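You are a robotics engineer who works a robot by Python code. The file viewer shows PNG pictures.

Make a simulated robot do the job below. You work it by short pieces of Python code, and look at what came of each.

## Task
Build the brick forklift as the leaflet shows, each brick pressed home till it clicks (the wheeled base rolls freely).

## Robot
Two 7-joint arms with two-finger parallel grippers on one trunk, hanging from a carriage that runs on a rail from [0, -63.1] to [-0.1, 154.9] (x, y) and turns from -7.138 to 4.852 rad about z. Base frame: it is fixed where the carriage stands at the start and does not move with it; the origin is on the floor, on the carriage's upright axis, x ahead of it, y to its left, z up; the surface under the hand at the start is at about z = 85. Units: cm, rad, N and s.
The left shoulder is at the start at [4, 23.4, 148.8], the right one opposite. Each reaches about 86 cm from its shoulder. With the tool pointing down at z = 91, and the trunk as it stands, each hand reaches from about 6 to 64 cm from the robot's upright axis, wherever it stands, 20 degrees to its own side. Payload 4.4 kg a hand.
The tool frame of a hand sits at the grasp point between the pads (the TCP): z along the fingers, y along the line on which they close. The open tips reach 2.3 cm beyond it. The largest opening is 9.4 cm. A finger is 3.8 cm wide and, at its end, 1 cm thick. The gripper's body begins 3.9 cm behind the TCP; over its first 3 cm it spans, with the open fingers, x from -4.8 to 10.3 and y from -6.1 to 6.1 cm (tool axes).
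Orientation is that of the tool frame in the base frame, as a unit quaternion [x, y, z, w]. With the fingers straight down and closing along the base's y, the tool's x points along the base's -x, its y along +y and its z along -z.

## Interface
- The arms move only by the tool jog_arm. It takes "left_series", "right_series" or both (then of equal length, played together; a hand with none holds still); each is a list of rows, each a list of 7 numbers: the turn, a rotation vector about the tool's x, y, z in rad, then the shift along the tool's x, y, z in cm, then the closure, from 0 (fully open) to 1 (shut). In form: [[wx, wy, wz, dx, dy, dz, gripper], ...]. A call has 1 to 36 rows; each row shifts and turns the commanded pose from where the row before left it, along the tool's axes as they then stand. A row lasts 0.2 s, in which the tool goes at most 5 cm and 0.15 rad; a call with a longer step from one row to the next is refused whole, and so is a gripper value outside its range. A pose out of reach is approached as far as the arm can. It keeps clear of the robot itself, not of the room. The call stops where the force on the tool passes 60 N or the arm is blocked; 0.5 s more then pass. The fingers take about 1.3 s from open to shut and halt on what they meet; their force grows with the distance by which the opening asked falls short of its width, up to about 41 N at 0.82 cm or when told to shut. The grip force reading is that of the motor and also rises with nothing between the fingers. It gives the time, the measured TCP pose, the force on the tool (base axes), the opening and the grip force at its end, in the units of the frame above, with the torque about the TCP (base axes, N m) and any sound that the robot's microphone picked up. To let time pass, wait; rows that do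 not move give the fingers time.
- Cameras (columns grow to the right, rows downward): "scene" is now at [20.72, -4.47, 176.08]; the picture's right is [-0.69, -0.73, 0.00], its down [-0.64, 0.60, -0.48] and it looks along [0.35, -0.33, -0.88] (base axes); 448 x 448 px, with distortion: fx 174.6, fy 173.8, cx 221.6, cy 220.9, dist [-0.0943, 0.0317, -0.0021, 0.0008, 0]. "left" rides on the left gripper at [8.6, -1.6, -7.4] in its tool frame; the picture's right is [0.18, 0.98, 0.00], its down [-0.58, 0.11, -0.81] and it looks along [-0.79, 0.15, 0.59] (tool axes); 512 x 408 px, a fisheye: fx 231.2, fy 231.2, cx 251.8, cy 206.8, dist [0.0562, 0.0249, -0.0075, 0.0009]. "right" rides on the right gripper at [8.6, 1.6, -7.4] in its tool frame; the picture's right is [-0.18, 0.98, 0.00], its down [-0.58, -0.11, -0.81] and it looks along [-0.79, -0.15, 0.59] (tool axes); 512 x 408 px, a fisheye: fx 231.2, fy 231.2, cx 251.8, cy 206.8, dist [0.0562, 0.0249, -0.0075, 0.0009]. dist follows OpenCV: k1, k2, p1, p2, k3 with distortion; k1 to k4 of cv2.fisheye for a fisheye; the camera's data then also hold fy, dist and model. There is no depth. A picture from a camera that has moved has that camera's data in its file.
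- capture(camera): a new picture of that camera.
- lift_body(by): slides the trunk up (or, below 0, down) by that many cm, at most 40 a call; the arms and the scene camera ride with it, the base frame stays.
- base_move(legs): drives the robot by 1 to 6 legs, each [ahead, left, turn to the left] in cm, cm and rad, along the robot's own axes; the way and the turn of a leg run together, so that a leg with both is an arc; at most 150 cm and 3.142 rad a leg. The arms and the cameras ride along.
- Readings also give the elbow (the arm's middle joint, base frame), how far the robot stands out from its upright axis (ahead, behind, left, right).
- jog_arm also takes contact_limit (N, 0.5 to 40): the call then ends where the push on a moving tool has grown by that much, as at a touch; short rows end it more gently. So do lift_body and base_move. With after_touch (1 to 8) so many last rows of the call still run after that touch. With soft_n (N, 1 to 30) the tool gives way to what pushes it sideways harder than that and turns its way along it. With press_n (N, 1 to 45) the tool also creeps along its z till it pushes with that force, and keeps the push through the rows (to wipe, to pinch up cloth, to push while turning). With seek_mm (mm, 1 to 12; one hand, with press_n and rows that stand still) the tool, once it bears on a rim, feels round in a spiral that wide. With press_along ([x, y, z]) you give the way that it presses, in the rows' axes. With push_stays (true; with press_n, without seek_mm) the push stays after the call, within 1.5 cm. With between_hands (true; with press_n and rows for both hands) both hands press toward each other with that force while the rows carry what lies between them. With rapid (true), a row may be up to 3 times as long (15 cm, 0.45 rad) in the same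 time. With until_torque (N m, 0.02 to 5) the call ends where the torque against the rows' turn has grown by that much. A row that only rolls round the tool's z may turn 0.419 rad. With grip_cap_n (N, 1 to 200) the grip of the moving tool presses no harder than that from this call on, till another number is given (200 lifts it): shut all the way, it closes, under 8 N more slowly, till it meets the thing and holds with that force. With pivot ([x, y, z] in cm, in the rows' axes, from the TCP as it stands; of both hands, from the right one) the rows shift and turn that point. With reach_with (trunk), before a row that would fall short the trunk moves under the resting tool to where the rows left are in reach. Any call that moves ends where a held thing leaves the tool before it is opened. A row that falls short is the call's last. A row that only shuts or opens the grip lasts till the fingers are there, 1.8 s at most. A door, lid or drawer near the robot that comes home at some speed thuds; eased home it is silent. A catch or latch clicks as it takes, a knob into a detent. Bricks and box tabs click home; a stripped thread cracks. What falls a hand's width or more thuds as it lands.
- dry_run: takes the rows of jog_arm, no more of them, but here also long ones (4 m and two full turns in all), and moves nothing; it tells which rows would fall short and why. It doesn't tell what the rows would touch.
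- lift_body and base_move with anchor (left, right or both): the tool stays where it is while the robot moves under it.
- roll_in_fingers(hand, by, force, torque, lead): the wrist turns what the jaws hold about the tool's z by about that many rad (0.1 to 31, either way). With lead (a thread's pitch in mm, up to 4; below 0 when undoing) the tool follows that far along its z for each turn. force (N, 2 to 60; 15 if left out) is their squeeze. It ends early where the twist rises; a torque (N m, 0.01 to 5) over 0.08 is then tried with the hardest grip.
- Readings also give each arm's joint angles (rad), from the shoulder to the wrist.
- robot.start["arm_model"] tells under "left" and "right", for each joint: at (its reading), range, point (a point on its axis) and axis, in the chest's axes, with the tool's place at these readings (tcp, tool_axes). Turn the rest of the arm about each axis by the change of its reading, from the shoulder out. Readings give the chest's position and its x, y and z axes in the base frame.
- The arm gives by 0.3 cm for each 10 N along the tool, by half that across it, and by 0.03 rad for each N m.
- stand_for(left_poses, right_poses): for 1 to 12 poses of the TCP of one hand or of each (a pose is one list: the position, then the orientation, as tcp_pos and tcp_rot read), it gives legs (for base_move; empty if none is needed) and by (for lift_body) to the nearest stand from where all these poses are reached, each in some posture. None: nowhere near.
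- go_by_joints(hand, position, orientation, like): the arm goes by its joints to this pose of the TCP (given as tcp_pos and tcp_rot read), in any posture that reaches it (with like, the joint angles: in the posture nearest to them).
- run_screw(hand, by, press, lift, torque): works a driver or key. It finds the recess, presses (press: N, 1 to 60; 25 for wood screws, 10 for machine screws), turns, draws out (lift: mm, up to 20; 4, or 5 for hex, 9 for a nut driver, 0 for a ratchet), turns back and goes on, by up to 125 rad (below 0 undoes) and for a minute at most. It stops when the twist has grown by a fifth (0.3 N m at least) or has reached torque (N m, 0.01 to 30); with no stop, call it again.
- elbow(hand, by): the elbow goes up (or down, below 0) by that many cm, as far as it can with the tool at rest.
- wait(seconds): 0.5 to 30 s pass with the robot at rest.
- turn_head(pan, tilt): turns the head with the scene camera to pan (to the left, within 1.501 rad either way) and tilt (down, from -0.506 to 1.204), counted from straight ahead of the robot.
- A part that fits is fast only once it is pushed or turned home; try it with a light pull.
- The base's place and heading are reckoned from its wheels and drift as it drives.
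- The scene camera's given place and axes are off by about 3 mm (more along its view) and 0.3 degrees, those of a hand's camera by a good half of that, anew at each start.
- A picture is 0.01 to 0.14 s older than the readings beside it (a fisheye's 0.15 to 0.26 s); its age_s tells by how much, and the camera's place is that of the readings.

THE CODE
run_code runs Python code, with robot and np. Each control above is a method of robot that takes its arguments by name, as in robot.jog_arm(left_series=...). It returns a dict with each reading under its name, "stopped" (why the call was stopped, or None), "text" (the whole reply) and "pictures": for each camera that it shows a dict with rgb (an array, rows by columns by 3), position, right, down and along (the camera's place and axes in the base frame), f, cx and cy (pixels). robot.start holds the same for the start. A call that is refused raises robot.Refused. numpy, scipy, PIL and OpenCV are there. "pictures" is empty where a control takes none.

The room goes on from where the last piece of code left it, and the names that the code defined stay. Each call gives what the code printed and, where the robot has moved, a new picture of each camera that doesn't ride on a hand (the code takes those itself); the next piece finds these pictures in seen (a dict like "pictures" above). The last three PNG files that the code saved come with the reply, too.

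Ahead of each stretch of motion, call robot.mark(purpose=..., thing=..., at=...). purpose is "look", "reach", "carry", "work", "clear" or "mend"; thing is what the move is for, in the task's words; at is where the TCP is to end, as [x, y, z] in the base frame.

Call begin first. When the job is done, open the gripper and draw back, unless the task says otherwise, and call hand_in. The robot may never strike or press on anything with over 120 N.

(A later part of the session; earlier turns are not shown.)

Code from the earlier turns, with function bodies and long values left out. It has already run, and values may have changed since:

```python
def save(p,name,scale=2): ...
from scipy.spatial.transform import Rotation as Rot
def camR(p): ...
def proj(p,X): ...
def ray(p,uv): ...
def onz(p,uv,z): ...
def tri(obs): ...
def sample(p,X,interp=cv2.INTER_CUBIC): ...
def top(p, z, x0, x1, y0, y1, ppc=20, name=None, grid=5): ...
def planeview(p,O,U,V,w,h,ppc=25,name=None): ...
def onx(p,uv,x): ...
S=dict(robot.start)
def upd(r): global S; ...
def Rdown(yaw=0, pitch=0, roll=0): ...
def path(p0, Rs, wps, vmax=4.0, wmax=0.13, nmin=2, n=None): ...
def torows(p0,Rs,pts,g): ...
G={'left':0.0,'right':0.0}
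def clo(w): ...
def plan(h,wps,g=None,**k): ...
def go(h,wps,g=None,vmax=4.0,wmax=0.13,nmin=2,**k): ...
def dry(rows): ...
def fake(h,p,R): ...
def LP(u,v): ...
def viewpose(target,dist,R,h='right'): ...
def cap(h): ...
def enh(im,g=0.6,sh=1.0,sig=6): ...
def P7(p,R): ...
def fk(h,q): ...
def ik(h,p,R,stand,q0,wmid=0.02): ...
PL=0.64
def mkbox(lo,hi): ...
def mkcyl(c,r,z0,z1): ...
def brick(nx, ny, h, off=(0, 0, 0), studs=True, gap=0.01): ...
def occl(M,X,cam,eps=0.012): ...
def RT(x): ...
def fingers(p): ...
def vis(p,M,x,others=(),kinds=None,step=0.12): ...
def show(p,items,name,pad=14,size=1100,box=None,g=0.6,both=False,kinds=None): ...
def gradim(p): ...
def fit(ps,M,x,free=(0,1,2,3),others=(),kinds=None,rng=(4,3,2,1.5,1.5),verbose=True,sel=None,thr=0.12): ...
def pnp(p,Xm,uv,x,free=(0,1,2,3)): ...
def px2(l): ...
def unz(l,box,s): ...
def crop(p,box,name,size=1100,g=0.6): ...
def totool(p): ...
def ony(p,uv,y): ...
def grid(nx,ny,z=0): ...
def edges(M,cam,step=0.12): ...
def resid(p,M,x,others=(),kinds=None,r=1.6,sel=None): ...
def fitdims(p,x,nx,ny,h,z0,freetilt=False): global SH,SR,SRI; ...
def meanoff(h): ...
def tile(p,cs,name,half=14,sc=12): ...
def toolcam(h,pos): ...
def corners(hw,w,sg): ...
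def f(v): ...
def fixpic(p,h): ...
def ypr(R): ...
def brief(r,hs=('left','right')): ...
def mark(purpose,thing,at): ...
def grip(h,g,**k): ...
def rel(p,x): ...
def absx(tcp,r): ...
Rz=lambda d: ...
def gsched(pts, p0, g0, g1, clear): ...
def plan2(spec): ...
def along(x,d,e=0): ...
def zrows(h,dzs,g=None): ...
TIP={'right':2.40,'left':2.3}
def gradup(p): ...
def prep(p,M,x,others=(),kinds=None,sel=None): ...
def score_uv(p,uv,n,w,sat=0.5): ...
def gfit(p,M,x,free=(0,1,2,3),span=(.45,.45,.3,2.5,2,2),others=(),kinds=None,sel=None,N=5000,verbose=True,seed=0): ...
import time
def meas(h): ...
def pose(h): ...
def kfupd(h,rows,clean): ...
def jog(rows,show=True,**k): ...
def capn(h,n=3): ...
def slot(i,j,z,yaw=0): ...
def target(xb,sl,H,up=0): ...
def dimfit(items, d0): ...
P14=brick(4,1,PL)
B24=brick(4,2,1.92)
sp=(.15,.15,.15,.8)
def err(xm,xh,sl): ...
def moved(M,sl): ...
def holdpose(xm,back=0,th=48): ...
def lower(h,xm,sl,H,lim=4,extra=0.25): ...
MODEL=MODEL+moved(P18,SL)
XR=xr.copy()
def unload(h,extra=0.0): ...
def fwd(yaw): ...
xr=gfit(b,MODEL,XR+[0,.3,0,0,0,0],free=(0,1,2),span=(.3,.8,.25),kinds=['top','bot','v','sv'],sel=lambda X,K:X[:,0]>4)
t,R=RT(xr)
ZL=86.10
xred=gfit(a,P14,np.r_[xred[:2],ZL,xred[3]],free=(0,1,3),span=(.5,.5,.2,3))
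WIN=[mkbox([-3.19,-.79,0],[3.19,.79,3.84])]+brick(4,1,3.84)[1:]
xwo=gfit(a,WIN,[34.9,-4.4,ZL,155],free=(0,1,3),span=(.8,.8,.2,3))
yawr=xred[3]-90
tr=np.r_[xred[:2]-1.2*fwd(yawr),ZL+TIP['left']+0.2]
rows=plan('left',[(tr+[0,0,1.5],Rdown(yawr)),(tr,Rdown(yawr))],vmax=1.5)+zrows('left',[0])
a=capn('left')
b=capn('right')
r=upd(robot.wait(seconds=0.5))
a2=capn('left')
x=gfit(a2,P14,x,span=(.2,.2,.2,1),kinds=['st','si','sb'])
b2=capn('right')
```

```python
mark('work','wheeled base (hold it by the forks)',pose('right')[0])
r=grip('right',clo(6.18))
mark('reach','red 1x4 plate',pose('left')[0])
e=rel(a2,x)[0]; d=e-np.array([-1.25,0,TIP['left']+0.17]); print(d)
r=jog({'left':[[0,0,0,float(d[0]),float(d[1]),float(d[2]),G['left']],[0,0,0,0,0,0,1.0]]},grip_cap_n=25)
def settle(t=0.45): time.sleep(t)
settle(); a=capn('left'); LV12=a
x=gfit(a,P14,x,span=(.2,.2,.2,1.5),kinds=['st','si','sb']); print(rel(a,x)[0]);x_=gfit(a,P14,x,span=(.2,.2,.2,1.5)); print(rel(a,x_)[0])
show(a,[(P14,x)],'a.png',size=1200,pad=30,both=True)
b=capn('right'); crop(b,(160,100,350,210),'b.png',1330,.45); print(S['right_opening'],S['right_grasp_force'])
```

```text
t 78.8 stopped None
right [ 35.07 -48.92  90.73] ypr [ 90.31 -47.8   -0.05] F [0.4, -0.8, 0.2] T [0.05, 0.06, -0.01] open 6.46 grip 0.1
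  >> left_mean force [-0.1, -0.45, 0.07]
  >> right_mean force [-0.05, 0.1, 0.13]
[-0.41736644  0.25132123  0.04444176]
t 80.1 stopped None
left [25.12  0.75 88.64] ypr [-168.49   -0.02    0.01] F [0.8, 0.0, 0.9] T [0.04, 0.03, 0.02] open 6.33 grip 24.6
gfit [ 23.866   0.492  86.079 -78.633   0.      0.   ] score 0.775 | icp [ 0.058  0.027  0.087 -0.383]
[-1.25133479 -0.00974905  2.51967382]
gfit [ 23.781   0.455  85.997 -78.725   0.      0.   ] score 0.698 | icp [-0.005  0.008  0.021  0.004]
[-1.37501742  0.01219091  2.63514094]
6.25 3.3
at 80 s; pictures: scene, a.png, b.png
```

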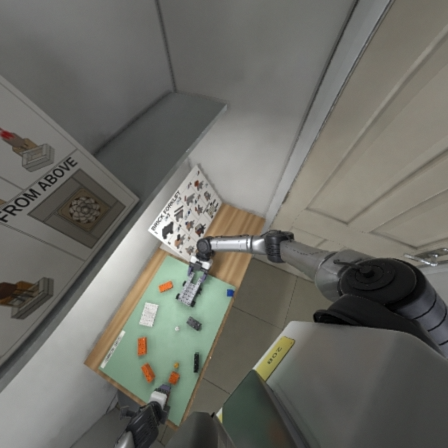

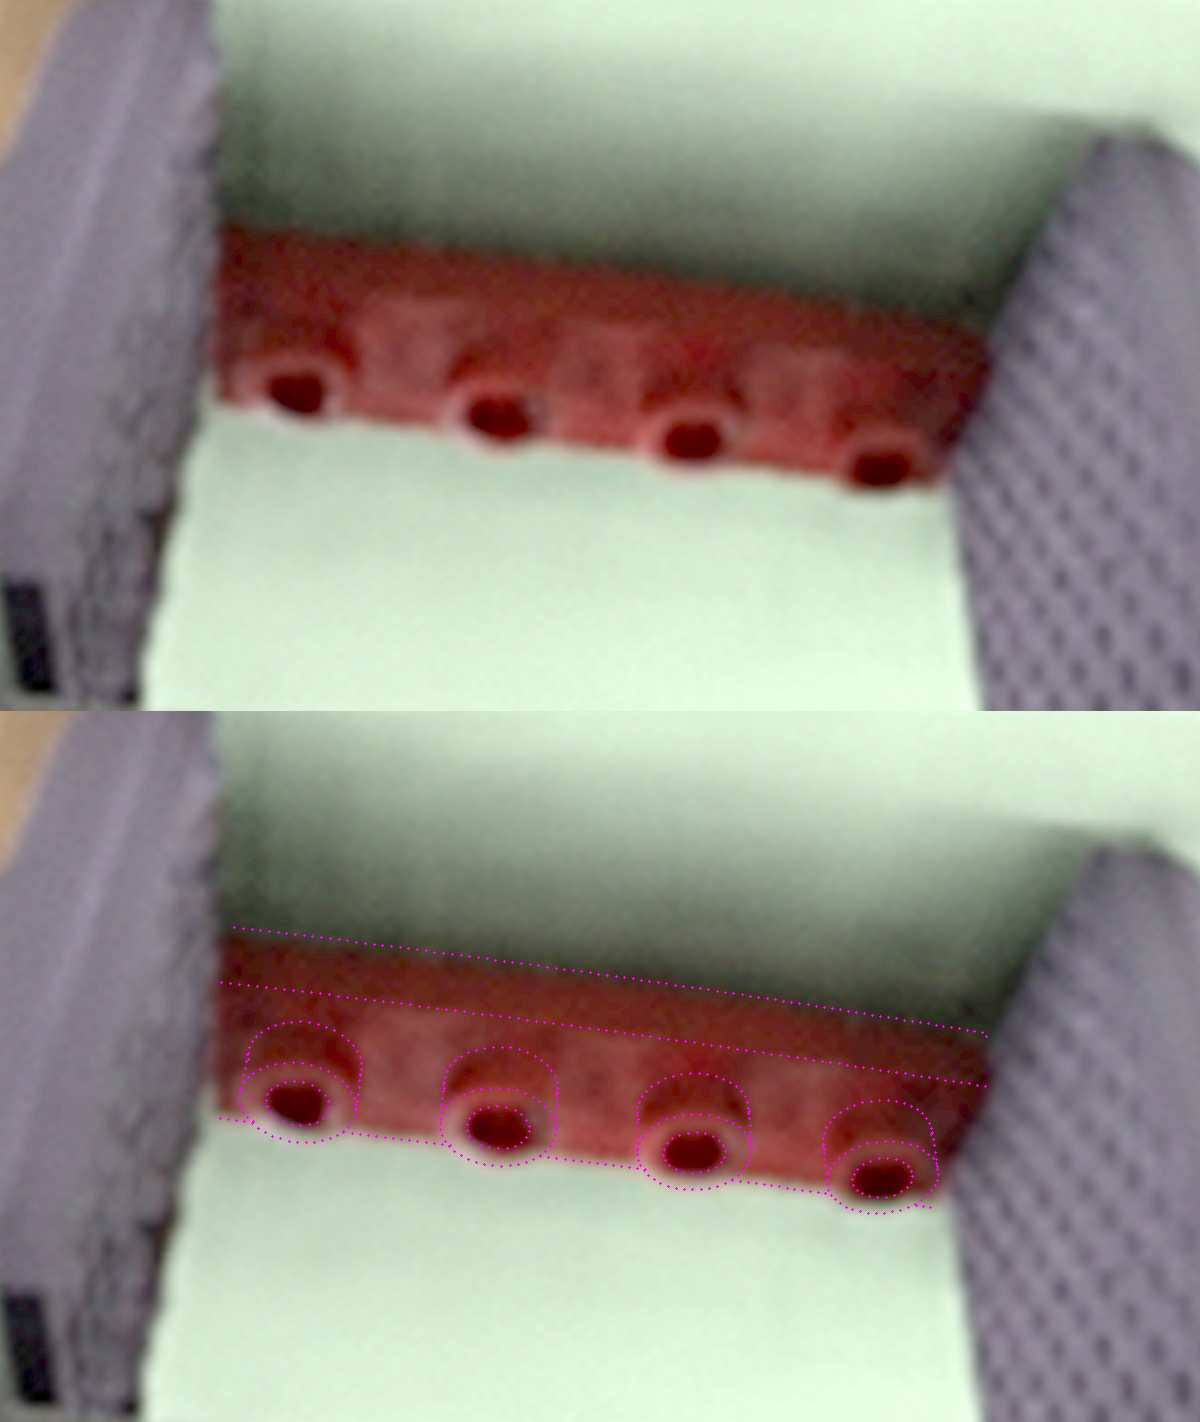

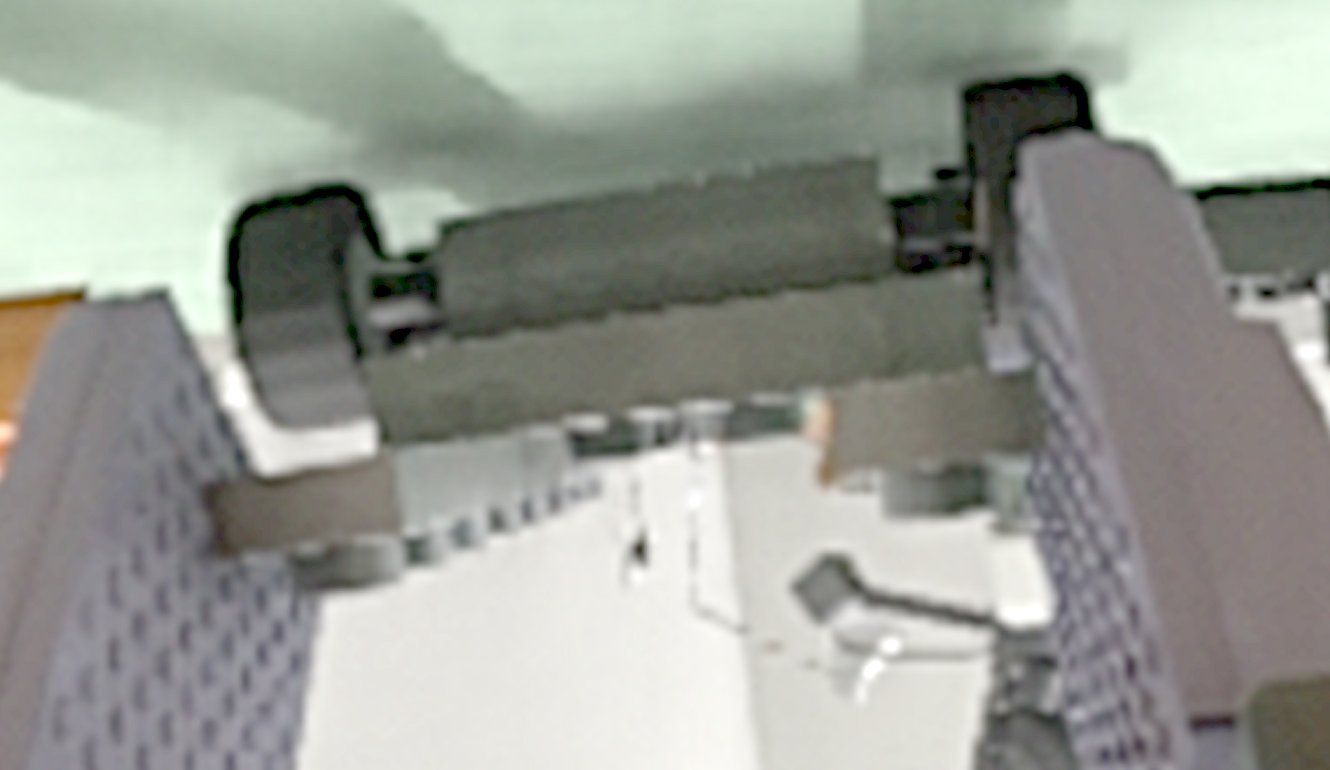

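```python
def levelrel(p,x):
    x=np.array(x,float); x[4:]=0; return rel(p,x)
x=gfit(a,P14,np.r_[x[:2],pose('left')[0][2]-2.57,x[3:]],free=(0,1,3),span=(.15,.15,.1,1)); HL=levelrel(a,x); print(HL[0],HL[1].as_euler('ZYX',degrees=True))
XB=np.array([34.85,-38.95,89.25,-90,0,0]); SL=slot(0,1.5,0,90)
def carry(thing,via,xm,sl,H,up,h='left'):
    pt,Rt=target(xm,sl,H,up); p,R=pose(h)
    w=[(np.array(q,float),R*Rot.from_rotvec(f*(R.inv()*Rt).as_rotvec())) for q,f in via]
    rows=plan(h,w+[(pt+[0,0,1.0],Rt),(pt,Rt)])
    t=robot.dry_run(**{h+'_series':rows})['text']
    if 'every row is in reach' not in t: print(t); return None
    mark('carry',thing,pt); r=jog({h:rows}); settle(0.6); return r
p,R=pose('left')
r=carry('red 1x4 plate',[(p+[0,0,3.5],0),((28,-9,95.5),.3),((34,-29,95.5),.97)],XB,SL,HL,1.1)
a=capn('left'); save(a,'b.png')
xh=gfit(a,P14,absx(a['tcp'],HL),span=sp); print(rel(a,xh)[0])
xh=gfit(a,P14,absx(a['tcp'],HL),free=(0,1,3),span=sp); print(rel(a,xh)[0])
xm=gfit(a,MODEL,XB,others=[(P14,xh)]); err(xm,xh,SL)
show(a,[(MODEL,xm),(P14,xh)],'a.png',size=1200,pad=10,g=.5);
```

```text
gfit [ 23.855   0.488  86.072 -78.636   0.      0.   ] score 0.700 | icp [-0.029 -0.006 -0.295]
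[-1.30860826 -0.00015939  2.57047826] [  90.29392882   -0.00700722 -179.97910329]
t 83.7 stopped None
left [ 34.76 -33.72  92.99] ypr [-89.91  -0.04   0.18] F [0.2, 0.5, -0.2] T [-0.03, -0.04, 0.01] open 6.33 grip 24.3
gfit [ 34.773 -35.04   90.409   0.271  -0.172  -0.017] score 0.996 | icp [-0.01   0.077  0.083  0.105]
[-1.28177288  0.00177876  2.54260241]
gfit [ 34.772 -35.027  90.423   0.25   -0.172  -0.017] score 0.996 | icp [-0.002 -0.002  0.19 ]
[-1.30797441  0.0041495   2.57049124]
gfit [ 34.843 -38.902  89.145 -89.656   0.      0.   ] score 0.833 | icp [-0.002 -0.016  0.051  0.083]
piece off its slot (i,j,up) [ 0.117 -0.045  1.253] ypr [-0.04 -0.17 -0.02]
at 84 s; pictures: scene, b.png, a.png
```

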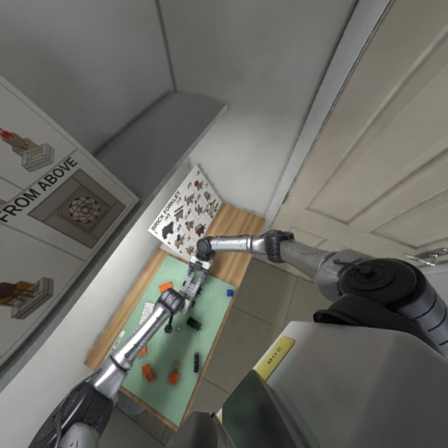

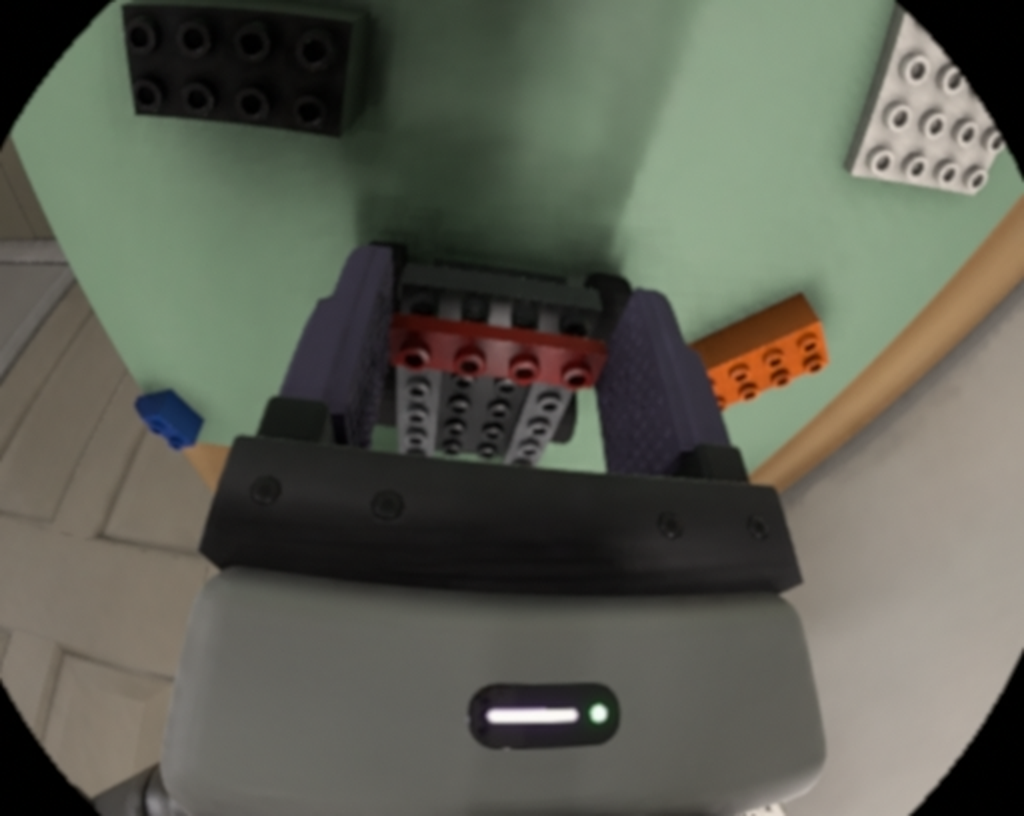

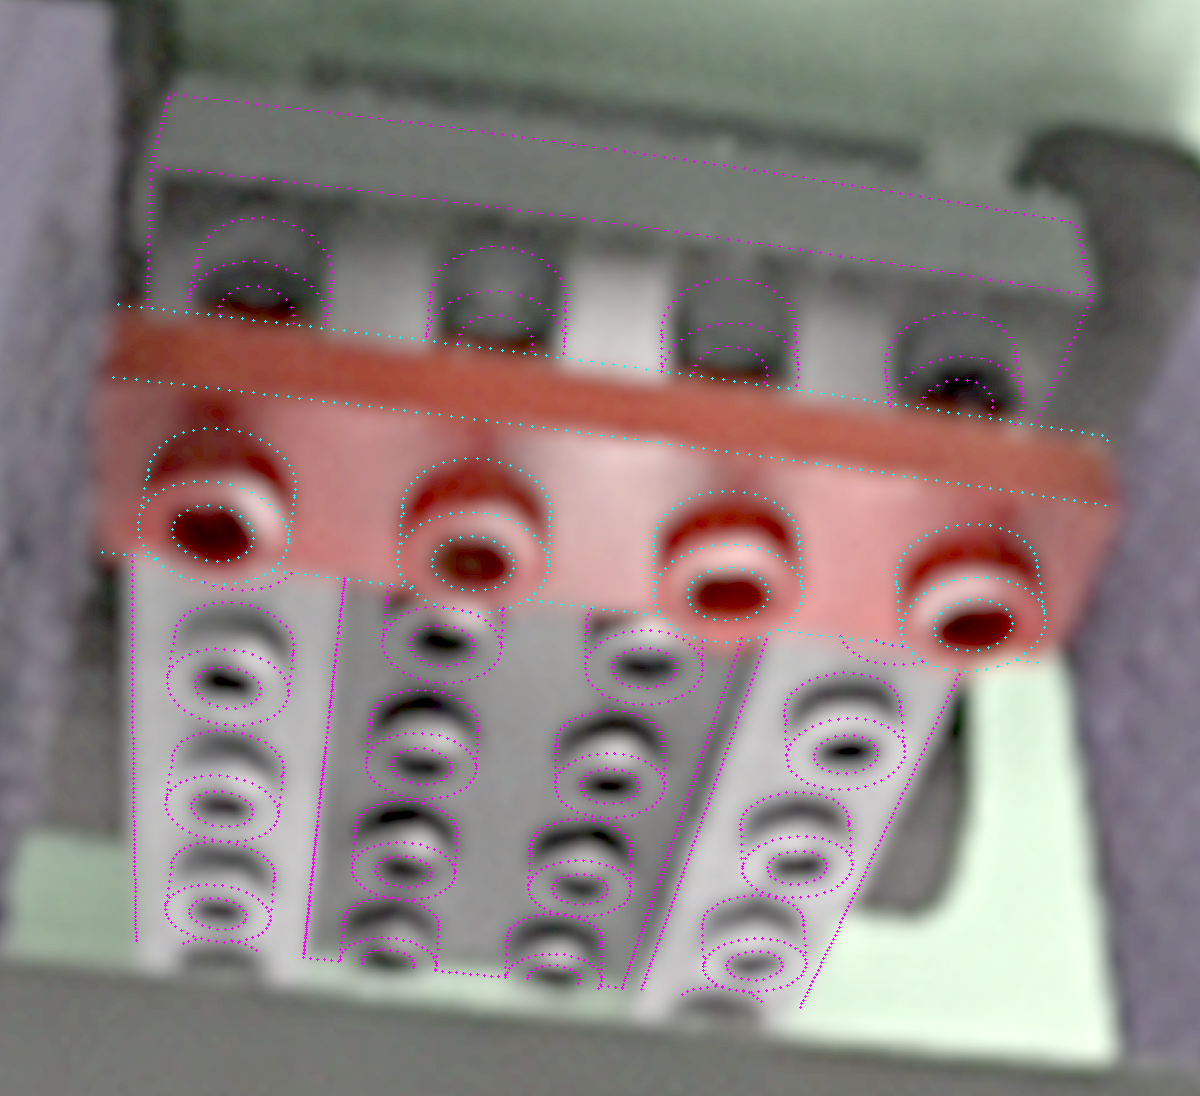

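```python
DECK=brick(6,4,0.96,(0,0,-0.96)); MODEL=[DECK[0]]+MODEL[1:]
def relslot(xm,xh):
    t,R=RT(xm); a_,B=RT(xh); return R.inv().apply(a_-t),R.inv()*B
def inmodel(xm,rs):
    t,R=RT(xm); return np.r_[t+R.apply(rs[0]),(R*rs[1]).as_euler('ZYX',degrees=True)]
xm=gfit(a,MODEL,xm,others=[(P14,xh)],span=sp); err(xm,xh,SL)
b=capn('right'); SRI=.28
KB=['top','bot','v','sv']
XR=gfit(b,MODEL,xr,free=(0,1,2,3,4),span=(.2,.4,.2,1,1),kinds=KB)
xhr=gfit(b,P14,inmodel(XR,relslot(xm,xh)),free=(0,2),span=(.2,.2,.3),kinds=KB,others=[(MODEL,XR)]); err(XR,xhr,SL)
show(b,[(MODEL,XR),(P14,xhr)],'b.png',size=1200,pad=8,both=True,g=.45,kinds=KB); SRI=.25
```

```text
gfit [ 34.84  -38.93   89.118 -89.701   0.      0.   ] score 0.859 | icp [-0.002  0.047  0.101  0.124]
piece off its slot (i,j,up) [ 0.121 -0.044  1.255] ypr [-0.02 -0.17 -0.02]
gfit [ 35.028 -38.569  89.118 -89.007  -1.014   0.   ] score 0.901 | icp [ 0.055 -0.065  0.016 -0.532  0.081]
gfit [ 35.037 -34.703  90.567   0.714  -0.172  -0.991] score 1.151 | icp [-0.037 -0.015]
piece off its slot (i,j,up) [0.126 0.012 1.499] ypr [-0.02 -0.17 -0.02]
at 84 s; pictures: b.png
```

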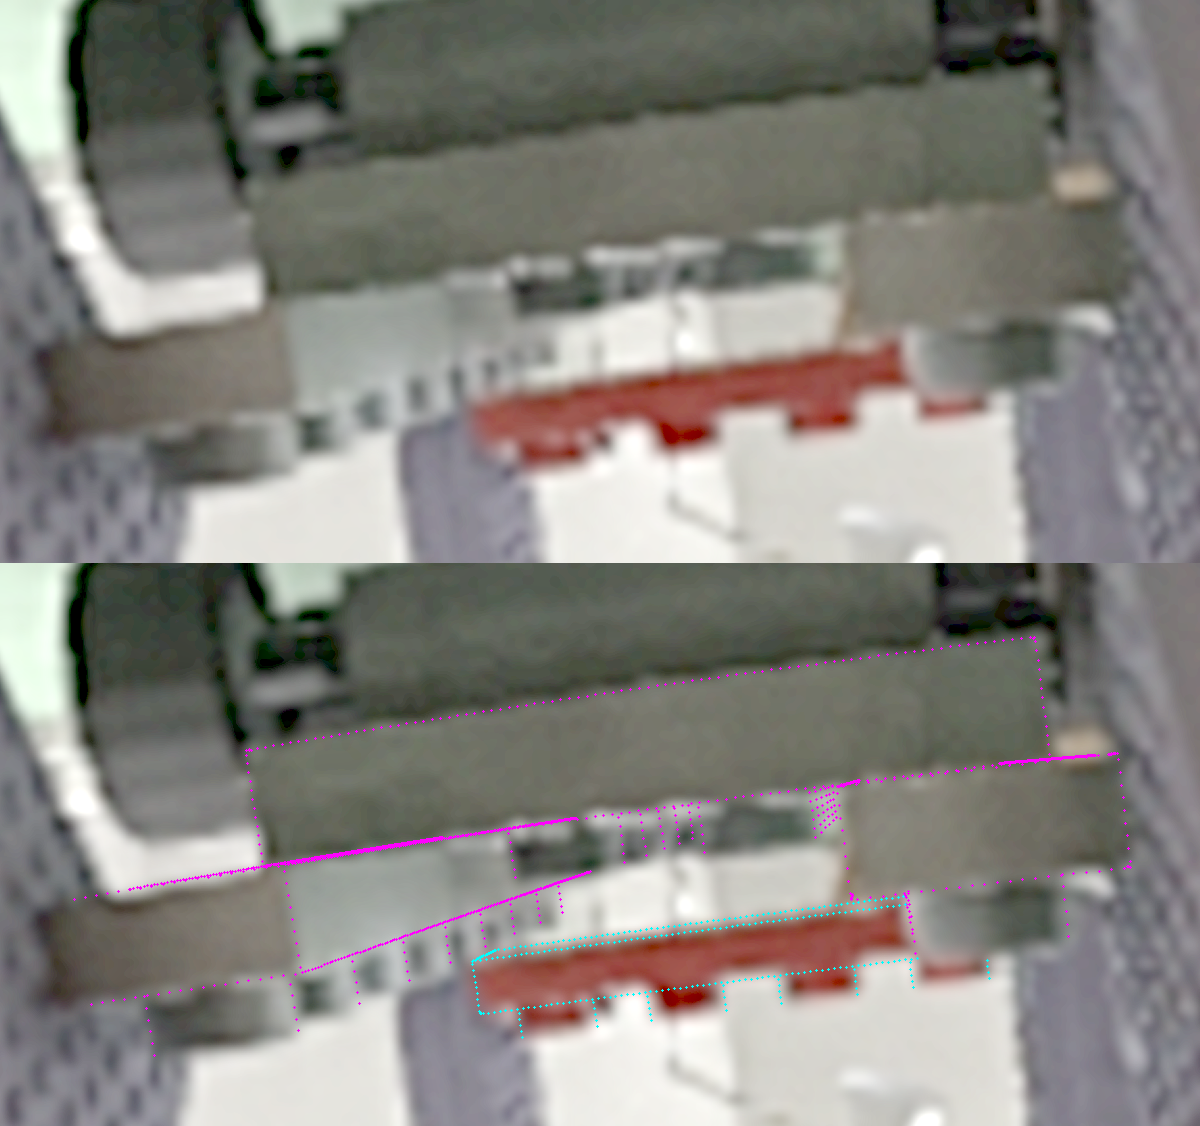

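```python
HL=rel(a,xh)
def lower(h,xm,sl,H,lim=4,start=0.75,extra=0.2,bias=(0,0)):
    s2=(sl[0]+[bias[0],bias[1],0],sl[1])
    pt,Rt=target(xm,s2,H,start)
    rows=plan(h,[(pt,Rt)],vmax=.45)+zrows(h,[0.1]*int(round((start+extra)/0.1)))
    r=jog({h:rows},contact_limit=lim); settle(); return r
mark('work','red 1x4 plate',target(xm,SL,HL,0)[0])
r=lower('left',xm,SL,HL,start=0.85,bias=(-0.02,0))
a=capn('left'); xh=gfit(a,P14,absx(a['tcp'],HL),free=(0,1,3),span=sp); print(rel(a,xh)[0]); xm=gfit(a,MODEL,xm,others=[(P14,xh)],span=(.3,.3,.3,1)); err(xm,xh,SL)
show(a,[(MODEL,xm),(P14,xh)],'a.png',size=900,pad=10,g=.5,both=True);
b=capn('right'); crop(b,(180,130,330,200),'b.png',1200,.45); print(S['right_wrist_force'],S['right_opening'])
```

```text
t 86.6 stopped stopped in row 11 (left hand): the force on the tool changed by as much as was asked; the commanded pose now lies on the row's line, as far along as the tool got
left [ 34.76 -33.69  92.02] ypr [-89.86  -0.3    0.22] F [-0.7, -0.4, 1.3] T [0.01, 0.02, -0.06] open 6.33 grip 24.1
  >> stopped in row 11 (left hand) the force on the tool changed by as much as was asked; the commanded pose now lies on the row's line, as far along as the tool got
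gfit [ 34.776 -35.015  89.456   0.277  -0.213  -0.274] score 1.044 | icp [-0.002 -0.008  0.007]
[-1.31331569  0.00679638  2.57052907]
gfit [ 34.778 -38.975  89.198 -89.619   0.      0.   ] score 0.992 | icp [-0.004  0.013  0.07   0.039]
piece off its slot (i,j,up) [0.051 0.027 0.223] ypr [-0.12 -0.21 -0.27]
[0.2, 0.9, 0.7] 6.24
at 87 s; pictures: scene, a.png, b.png
```

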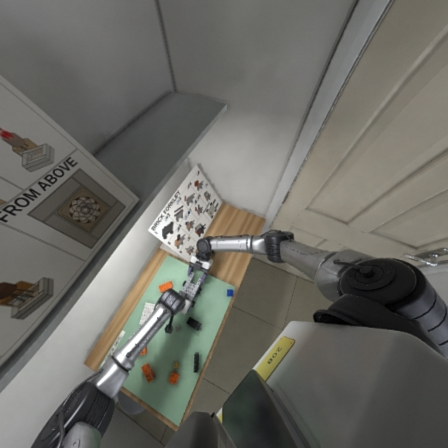

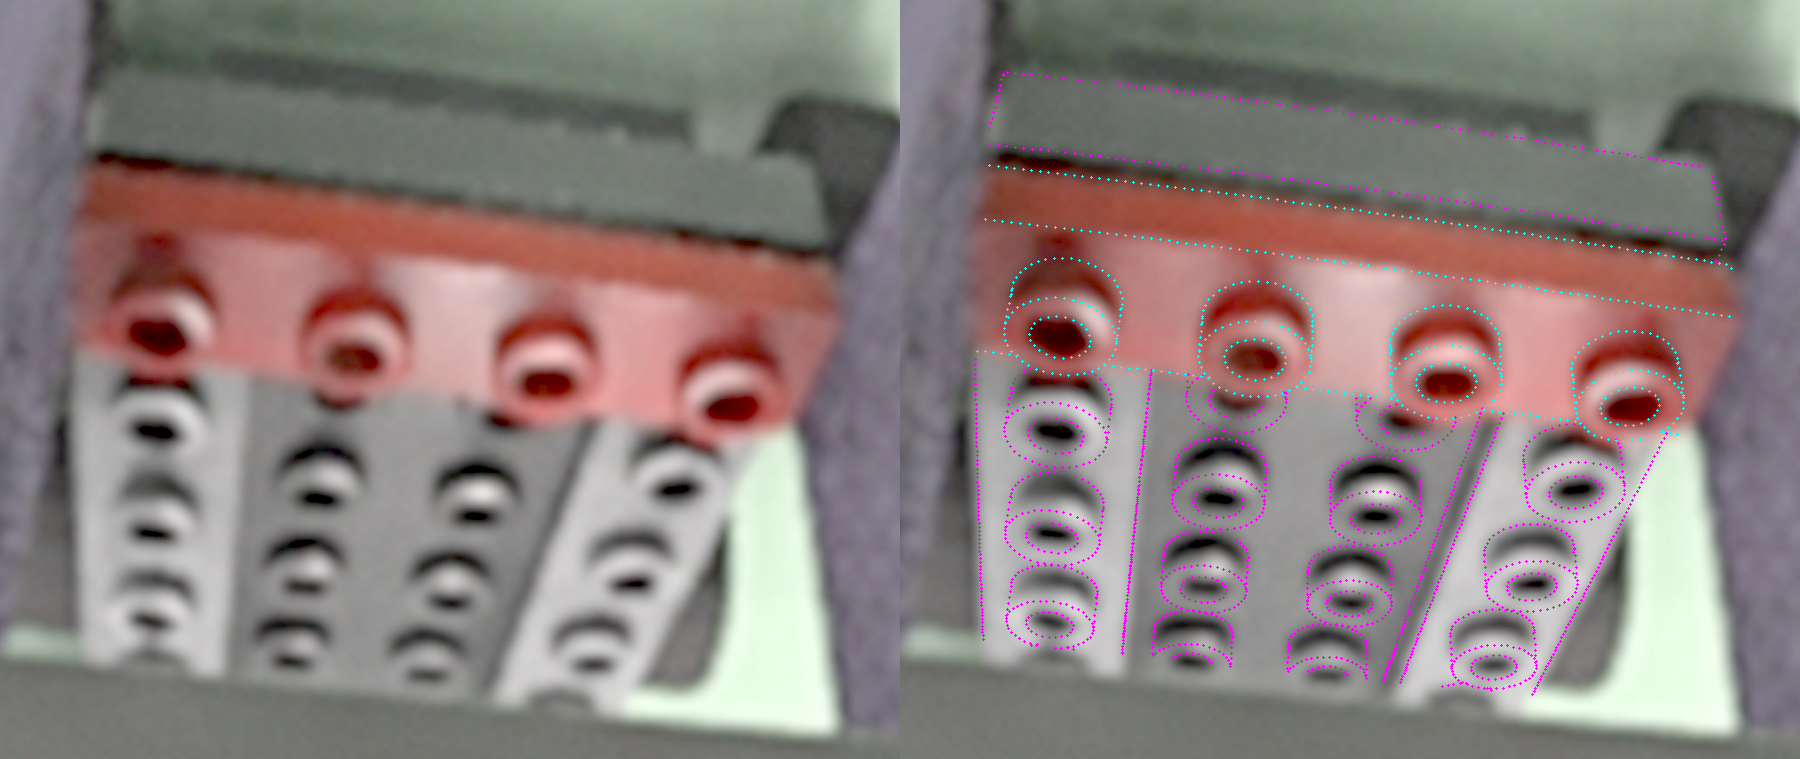

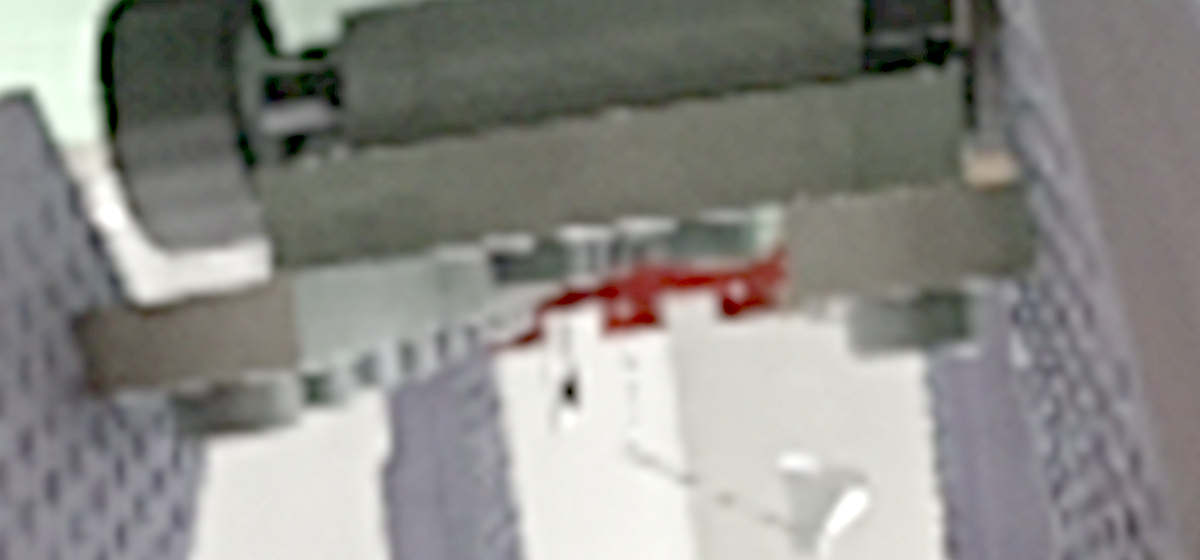

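```python
def press(h,F=22,gap=0.28,step=0.16):
    d=gap+F*0.031; n=int(np.ceil(d/step))
    r=jog({h:zrows(h,[d/n]*n)},contact_limit=min(F+8,40)); print('right F',S['right_wrist_force'],S['right_opening']); settle(); return r
r=press('left',21)
a=capn('left'); xh=gfit(a,P14,absx(a['tcp'],HL),free=(0,1,3),span=sp); print(rel(a,xh)[0]); xm=gfit(a,MODEL,xm,others=[(P14,xh)],span=(.3,.3,.3,1)); err(xm,xh,SL)
show(a,[(MODEL,xm),(P14,xh)],'a.png',size=900,pad=10,g=.5,both=True);
```

```text
t 87.9 stopped None
left [ 34.71 -33.71  91.7 ] ypr [-89.83  -0.64  -0.11] F [-1.9, 2.7, 16.3] T [-0.07, 0.09, -0.02] open 6.33 grip 24.5
  >> heard click
right F [-0.7, -2.0, 1.5] 6.24
gfit [ 34.718 -35.045  89.145   0.354   0.116  -0.612] score 0.965 | icp [-0.013 -0.015  0.298]
[-1.30972866  0.00389827  2.57051116]
gfit [ 34.719 -38.97   89.214 -89.415   0.      0.   ] score 1.007 | icp [-0.001  0.047  0.073  0.095]
piece off its slot (i,j,up) [ 0.106  0.036 -0.106] ypr [-0.13  0.12 -0.61]
at 88 s; pictures: scene, a.png
```

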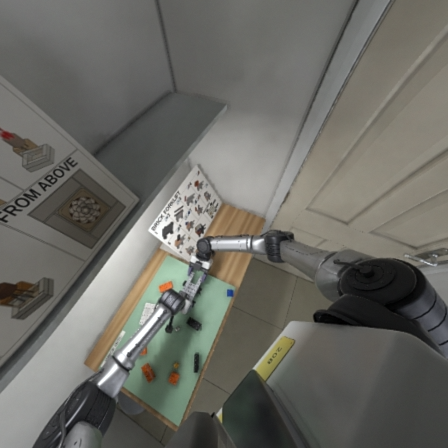

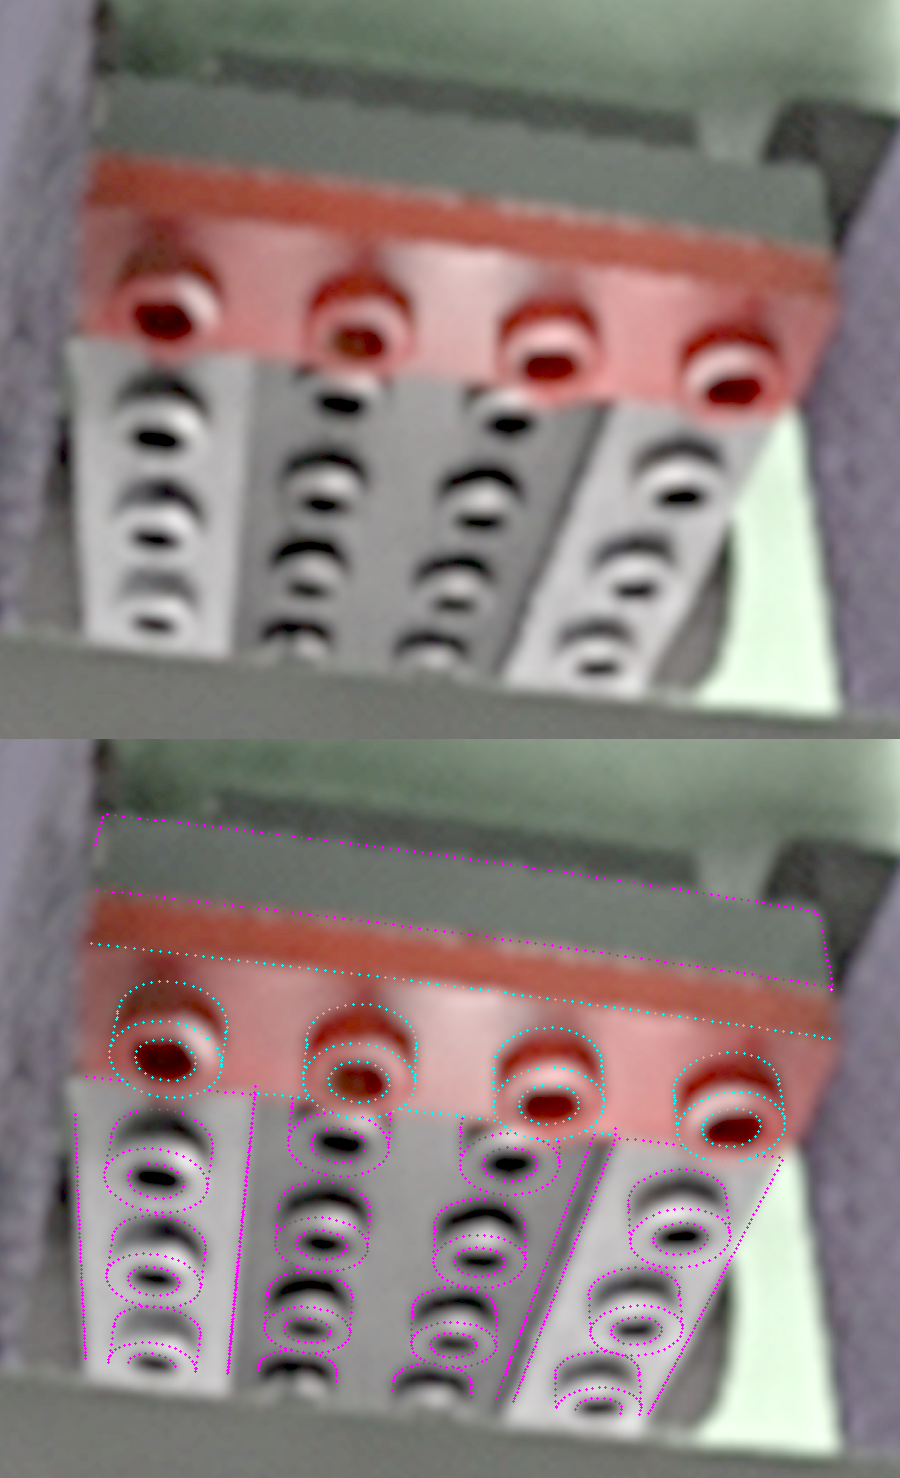

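```python
MODEL=MODEL+moved(P14,SL); XB=xm.copy(); XB[2]=89.2
_gfit=gfit
def gfit(p,M,x,**k):
    global fit
    f0=fit; fit=lambda p,M,x,*a,**kk: x
    try: y=_gfit(p,M,x,verbose=False,**k)
    finally: fit=f0
    X,n,w=prep(p,M,y,k.get('others',()),k.get('kinds'),k.get('sel')); t,R=RT(y)
    print('fit',np.round(y,3),'score %.2f'%score_uv(p,proj(p,R.apply(X)+t),n,w)[0]); return y
def release(thing,w,h='left'):
    mark('clear',thing,pose(h)[0]+[0,0,3])
    return jog({h:unload(h)+zrows(h,[0],clo(w))})
def reach(thing,via,tg,yaw,w,clear=2,h='left'):
    p,R=pose(h); Rt=Rdown(yaw)
    wp=[(np.array(q,float),R*Rot.from_rotvec(f*(R.inv()*Rt).as_rotvec())) for q,f in via]+[(np.array(tg,float),Rt)]
    pts=path(p,R,wp); rows=torows(p,R,pts,gsched(pts,p,G[h],clo(w),clear))
    t=robot.dry_run(**{h+'_series':rows})['text']
    if 'every row is in reach' not in t: print(t); return None
    mark('reach',thing,tg); r=jog({h:rows}); settle(0.6); return r
release('red 1x4 plate',7.3)
p,R=pose('left')
r=reach('orange 2x4 brick',[(p+[0,0,2.5],0),((40,-19,95),.7)],(42.8,-10.5,93.2),-144.7,7.4)
a=capn('left'); save(a,'b.png')
xo=gfit(a,B24,[42.8,-10.5,ZL,125.3],span=(.6,.6,.3,3)); print(rel(a,xo)[0])
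show(a,[(B24,xo)],'a.png',size=900,pad=20,both=True);
```

```text
t 89.5 stopped None
left [ 34.83 -33.59  91.6 ] ypr [-89.85   0.2    0.14] F [0.1, -0.2, 0.1] T [0.0, 0.01, 0.02] open 7.3 grip 0.0
t 92.2 stopped None
left [ 42.74 -10.4   93.04] ypr [-144.49   -0.17    0.29] F [0.3, -0.9, 0.4] T [0.02, -0.01, 0.01] open 7.3 grip 0.1
fit [ 42.654 -10.711  85.944 125.449   0.      0.   ] score 0.90
[-0.22931674  0.16436296  7.10201081]
at 92 s; pictures: scene, b.png, a.png
```

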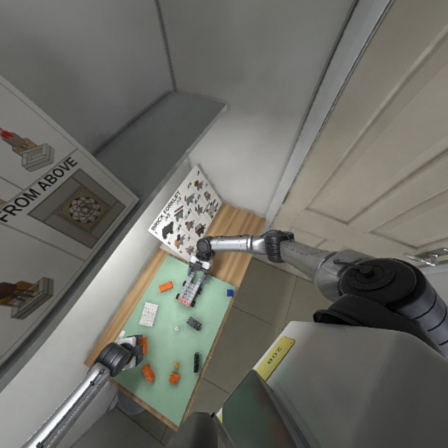

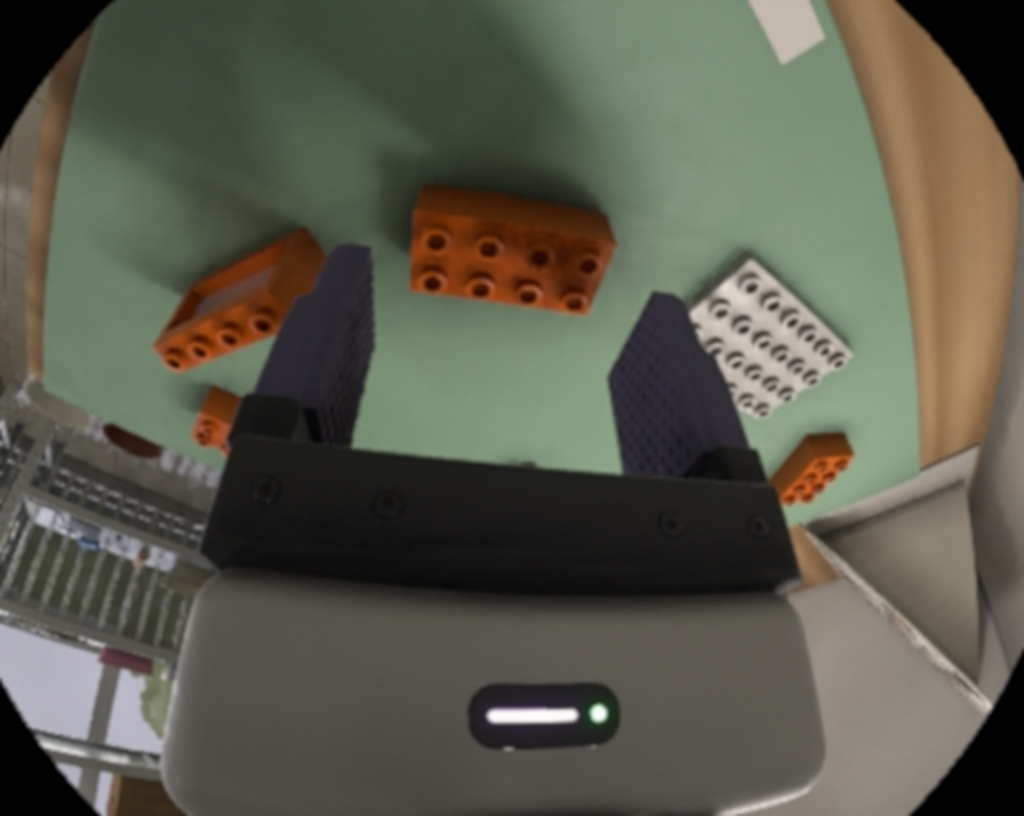

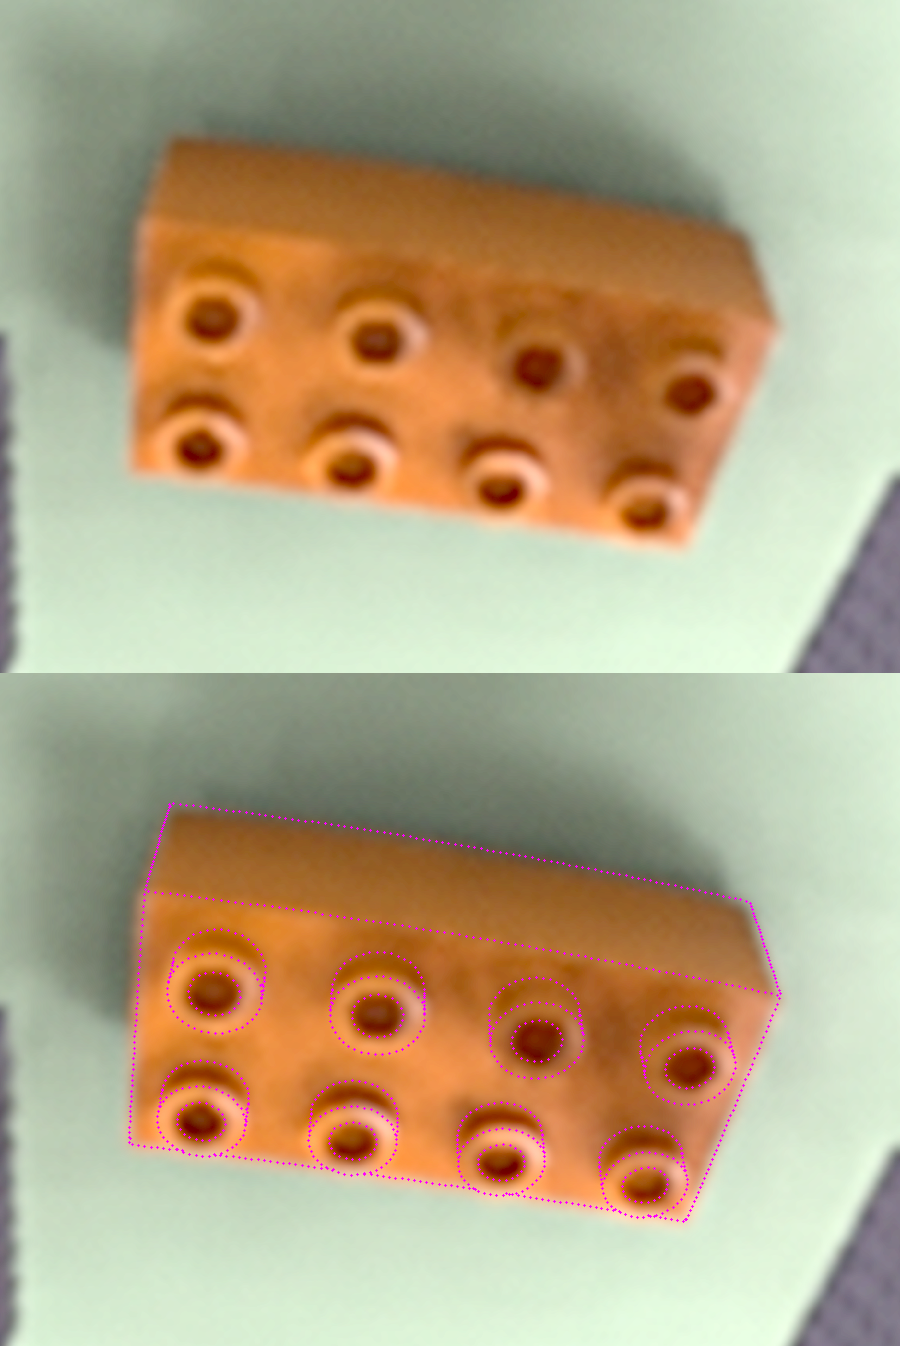

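```python
def pick(thing,M,x,yaw,hz,dx=0.0,cap=28,h='left',**fk_):
    # hz: height of the fingertips over the piece's underside; dx: piece's middle along the tool's x
    tg=np.r_[np.array(x[:2])+dx*fwd(yaw),x[2]+TIP[h]+hz]; p,R=pose(h)
    mark('reach',thing,tg)
    rows=plan(h,[(np.r_[tg[:2],tg[2]+(p[2]-tg[2])*.55],Rdown(yaw)),(tg,Rdown(yaw))],vmax=1.6)+zrows(h,[0],1.0)
    r=jog({h:rows},grip_cap_n=cap); settle()
    a=capn(h); y=gfit(a,M,x,span=(.25,.25,.2,2),**fk_); H=levelrel(a,y); print('in hand',np.round(H[0],3),np.round(H[1].as_euler('ZYX',degrees=True),2)); return a,y,H
def look(M,H,xm,sl,name='a.png',freez=False,spn=(.45,.45,.25,2),**k):
    a=capn('left'); xh=gfit(a,M,absx(a['tcp'],H),free=(0,1,2,3) if freez else (0,1,3),span=sp,**k); print('in hand',np.round(rel(a,xh)[0],3))
    xm=gfit(a,MODEL,xm,others=[(M,xh)],span=spn); err(xm,xh,sl)
    if name: show(a,[(MODEL,xm),(M,xh)],name,size=900,pad=10,g=.5,both=True)
    return a,xm,xh
xo[2]=86.0
a,y,HL=pick('orange 2x4 brick',B24,xo,xo[3]-270,0.6)
show(a,[(B24,y)],'b.png',size=800,pad=20,both=True)
SL=slot(0.5,1.5,PL,-90); print(ypr(target(XB,SL,HL)[1]))
p,R=pose('left')
r=carry('orange 2x4 brick',[(p+[0,0,3.0],0),((40,-18,95),.4),((36,-30,95.6),.97)],XB,SL,HL,1.1)
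a,xm,xh=look(B24,HL,XB,SL,freez=True)
```

```text
t 94.7 stopped None
left [ 42.63 -10.72  89.07] ypr [-144.5    -0.02   -0.13] F [0.2, -0.6, 0.3] T [0.02, 0.0, 0.01] open 6.26 grip 23.0
fit [ 42.591 -10.773  85.88  125.473   0.      0.   ] score 0.73
in hand [-0.057  0.026  3.189] [-89.97  -0.13 179.98]
[-89.33751807  -0.02076564  -0.13012673]
t 97.8 stopped None
left [ 34.5 -35.8  94.2] ypr [-89.36  -0.1   -0.13] F [0.3, -0.6, 0.3] T [0.01, 0.04, 0.01] open 6.26 grip 23.1
fit [  34.505  -35.733   91.141 -179.317    0.002    0.075] score 0.92
in hand [0.075 0.008 3.062]
fit [ 34.807 -38.998  89.168 -89.536   0.      0.   ] score 0.77
piece off its slot (i,j,up) [-0.067 -0.275  1.333] ypr [0.22 0.   0.07]
at 98 s; pictures: scene, b.png, a.png
```

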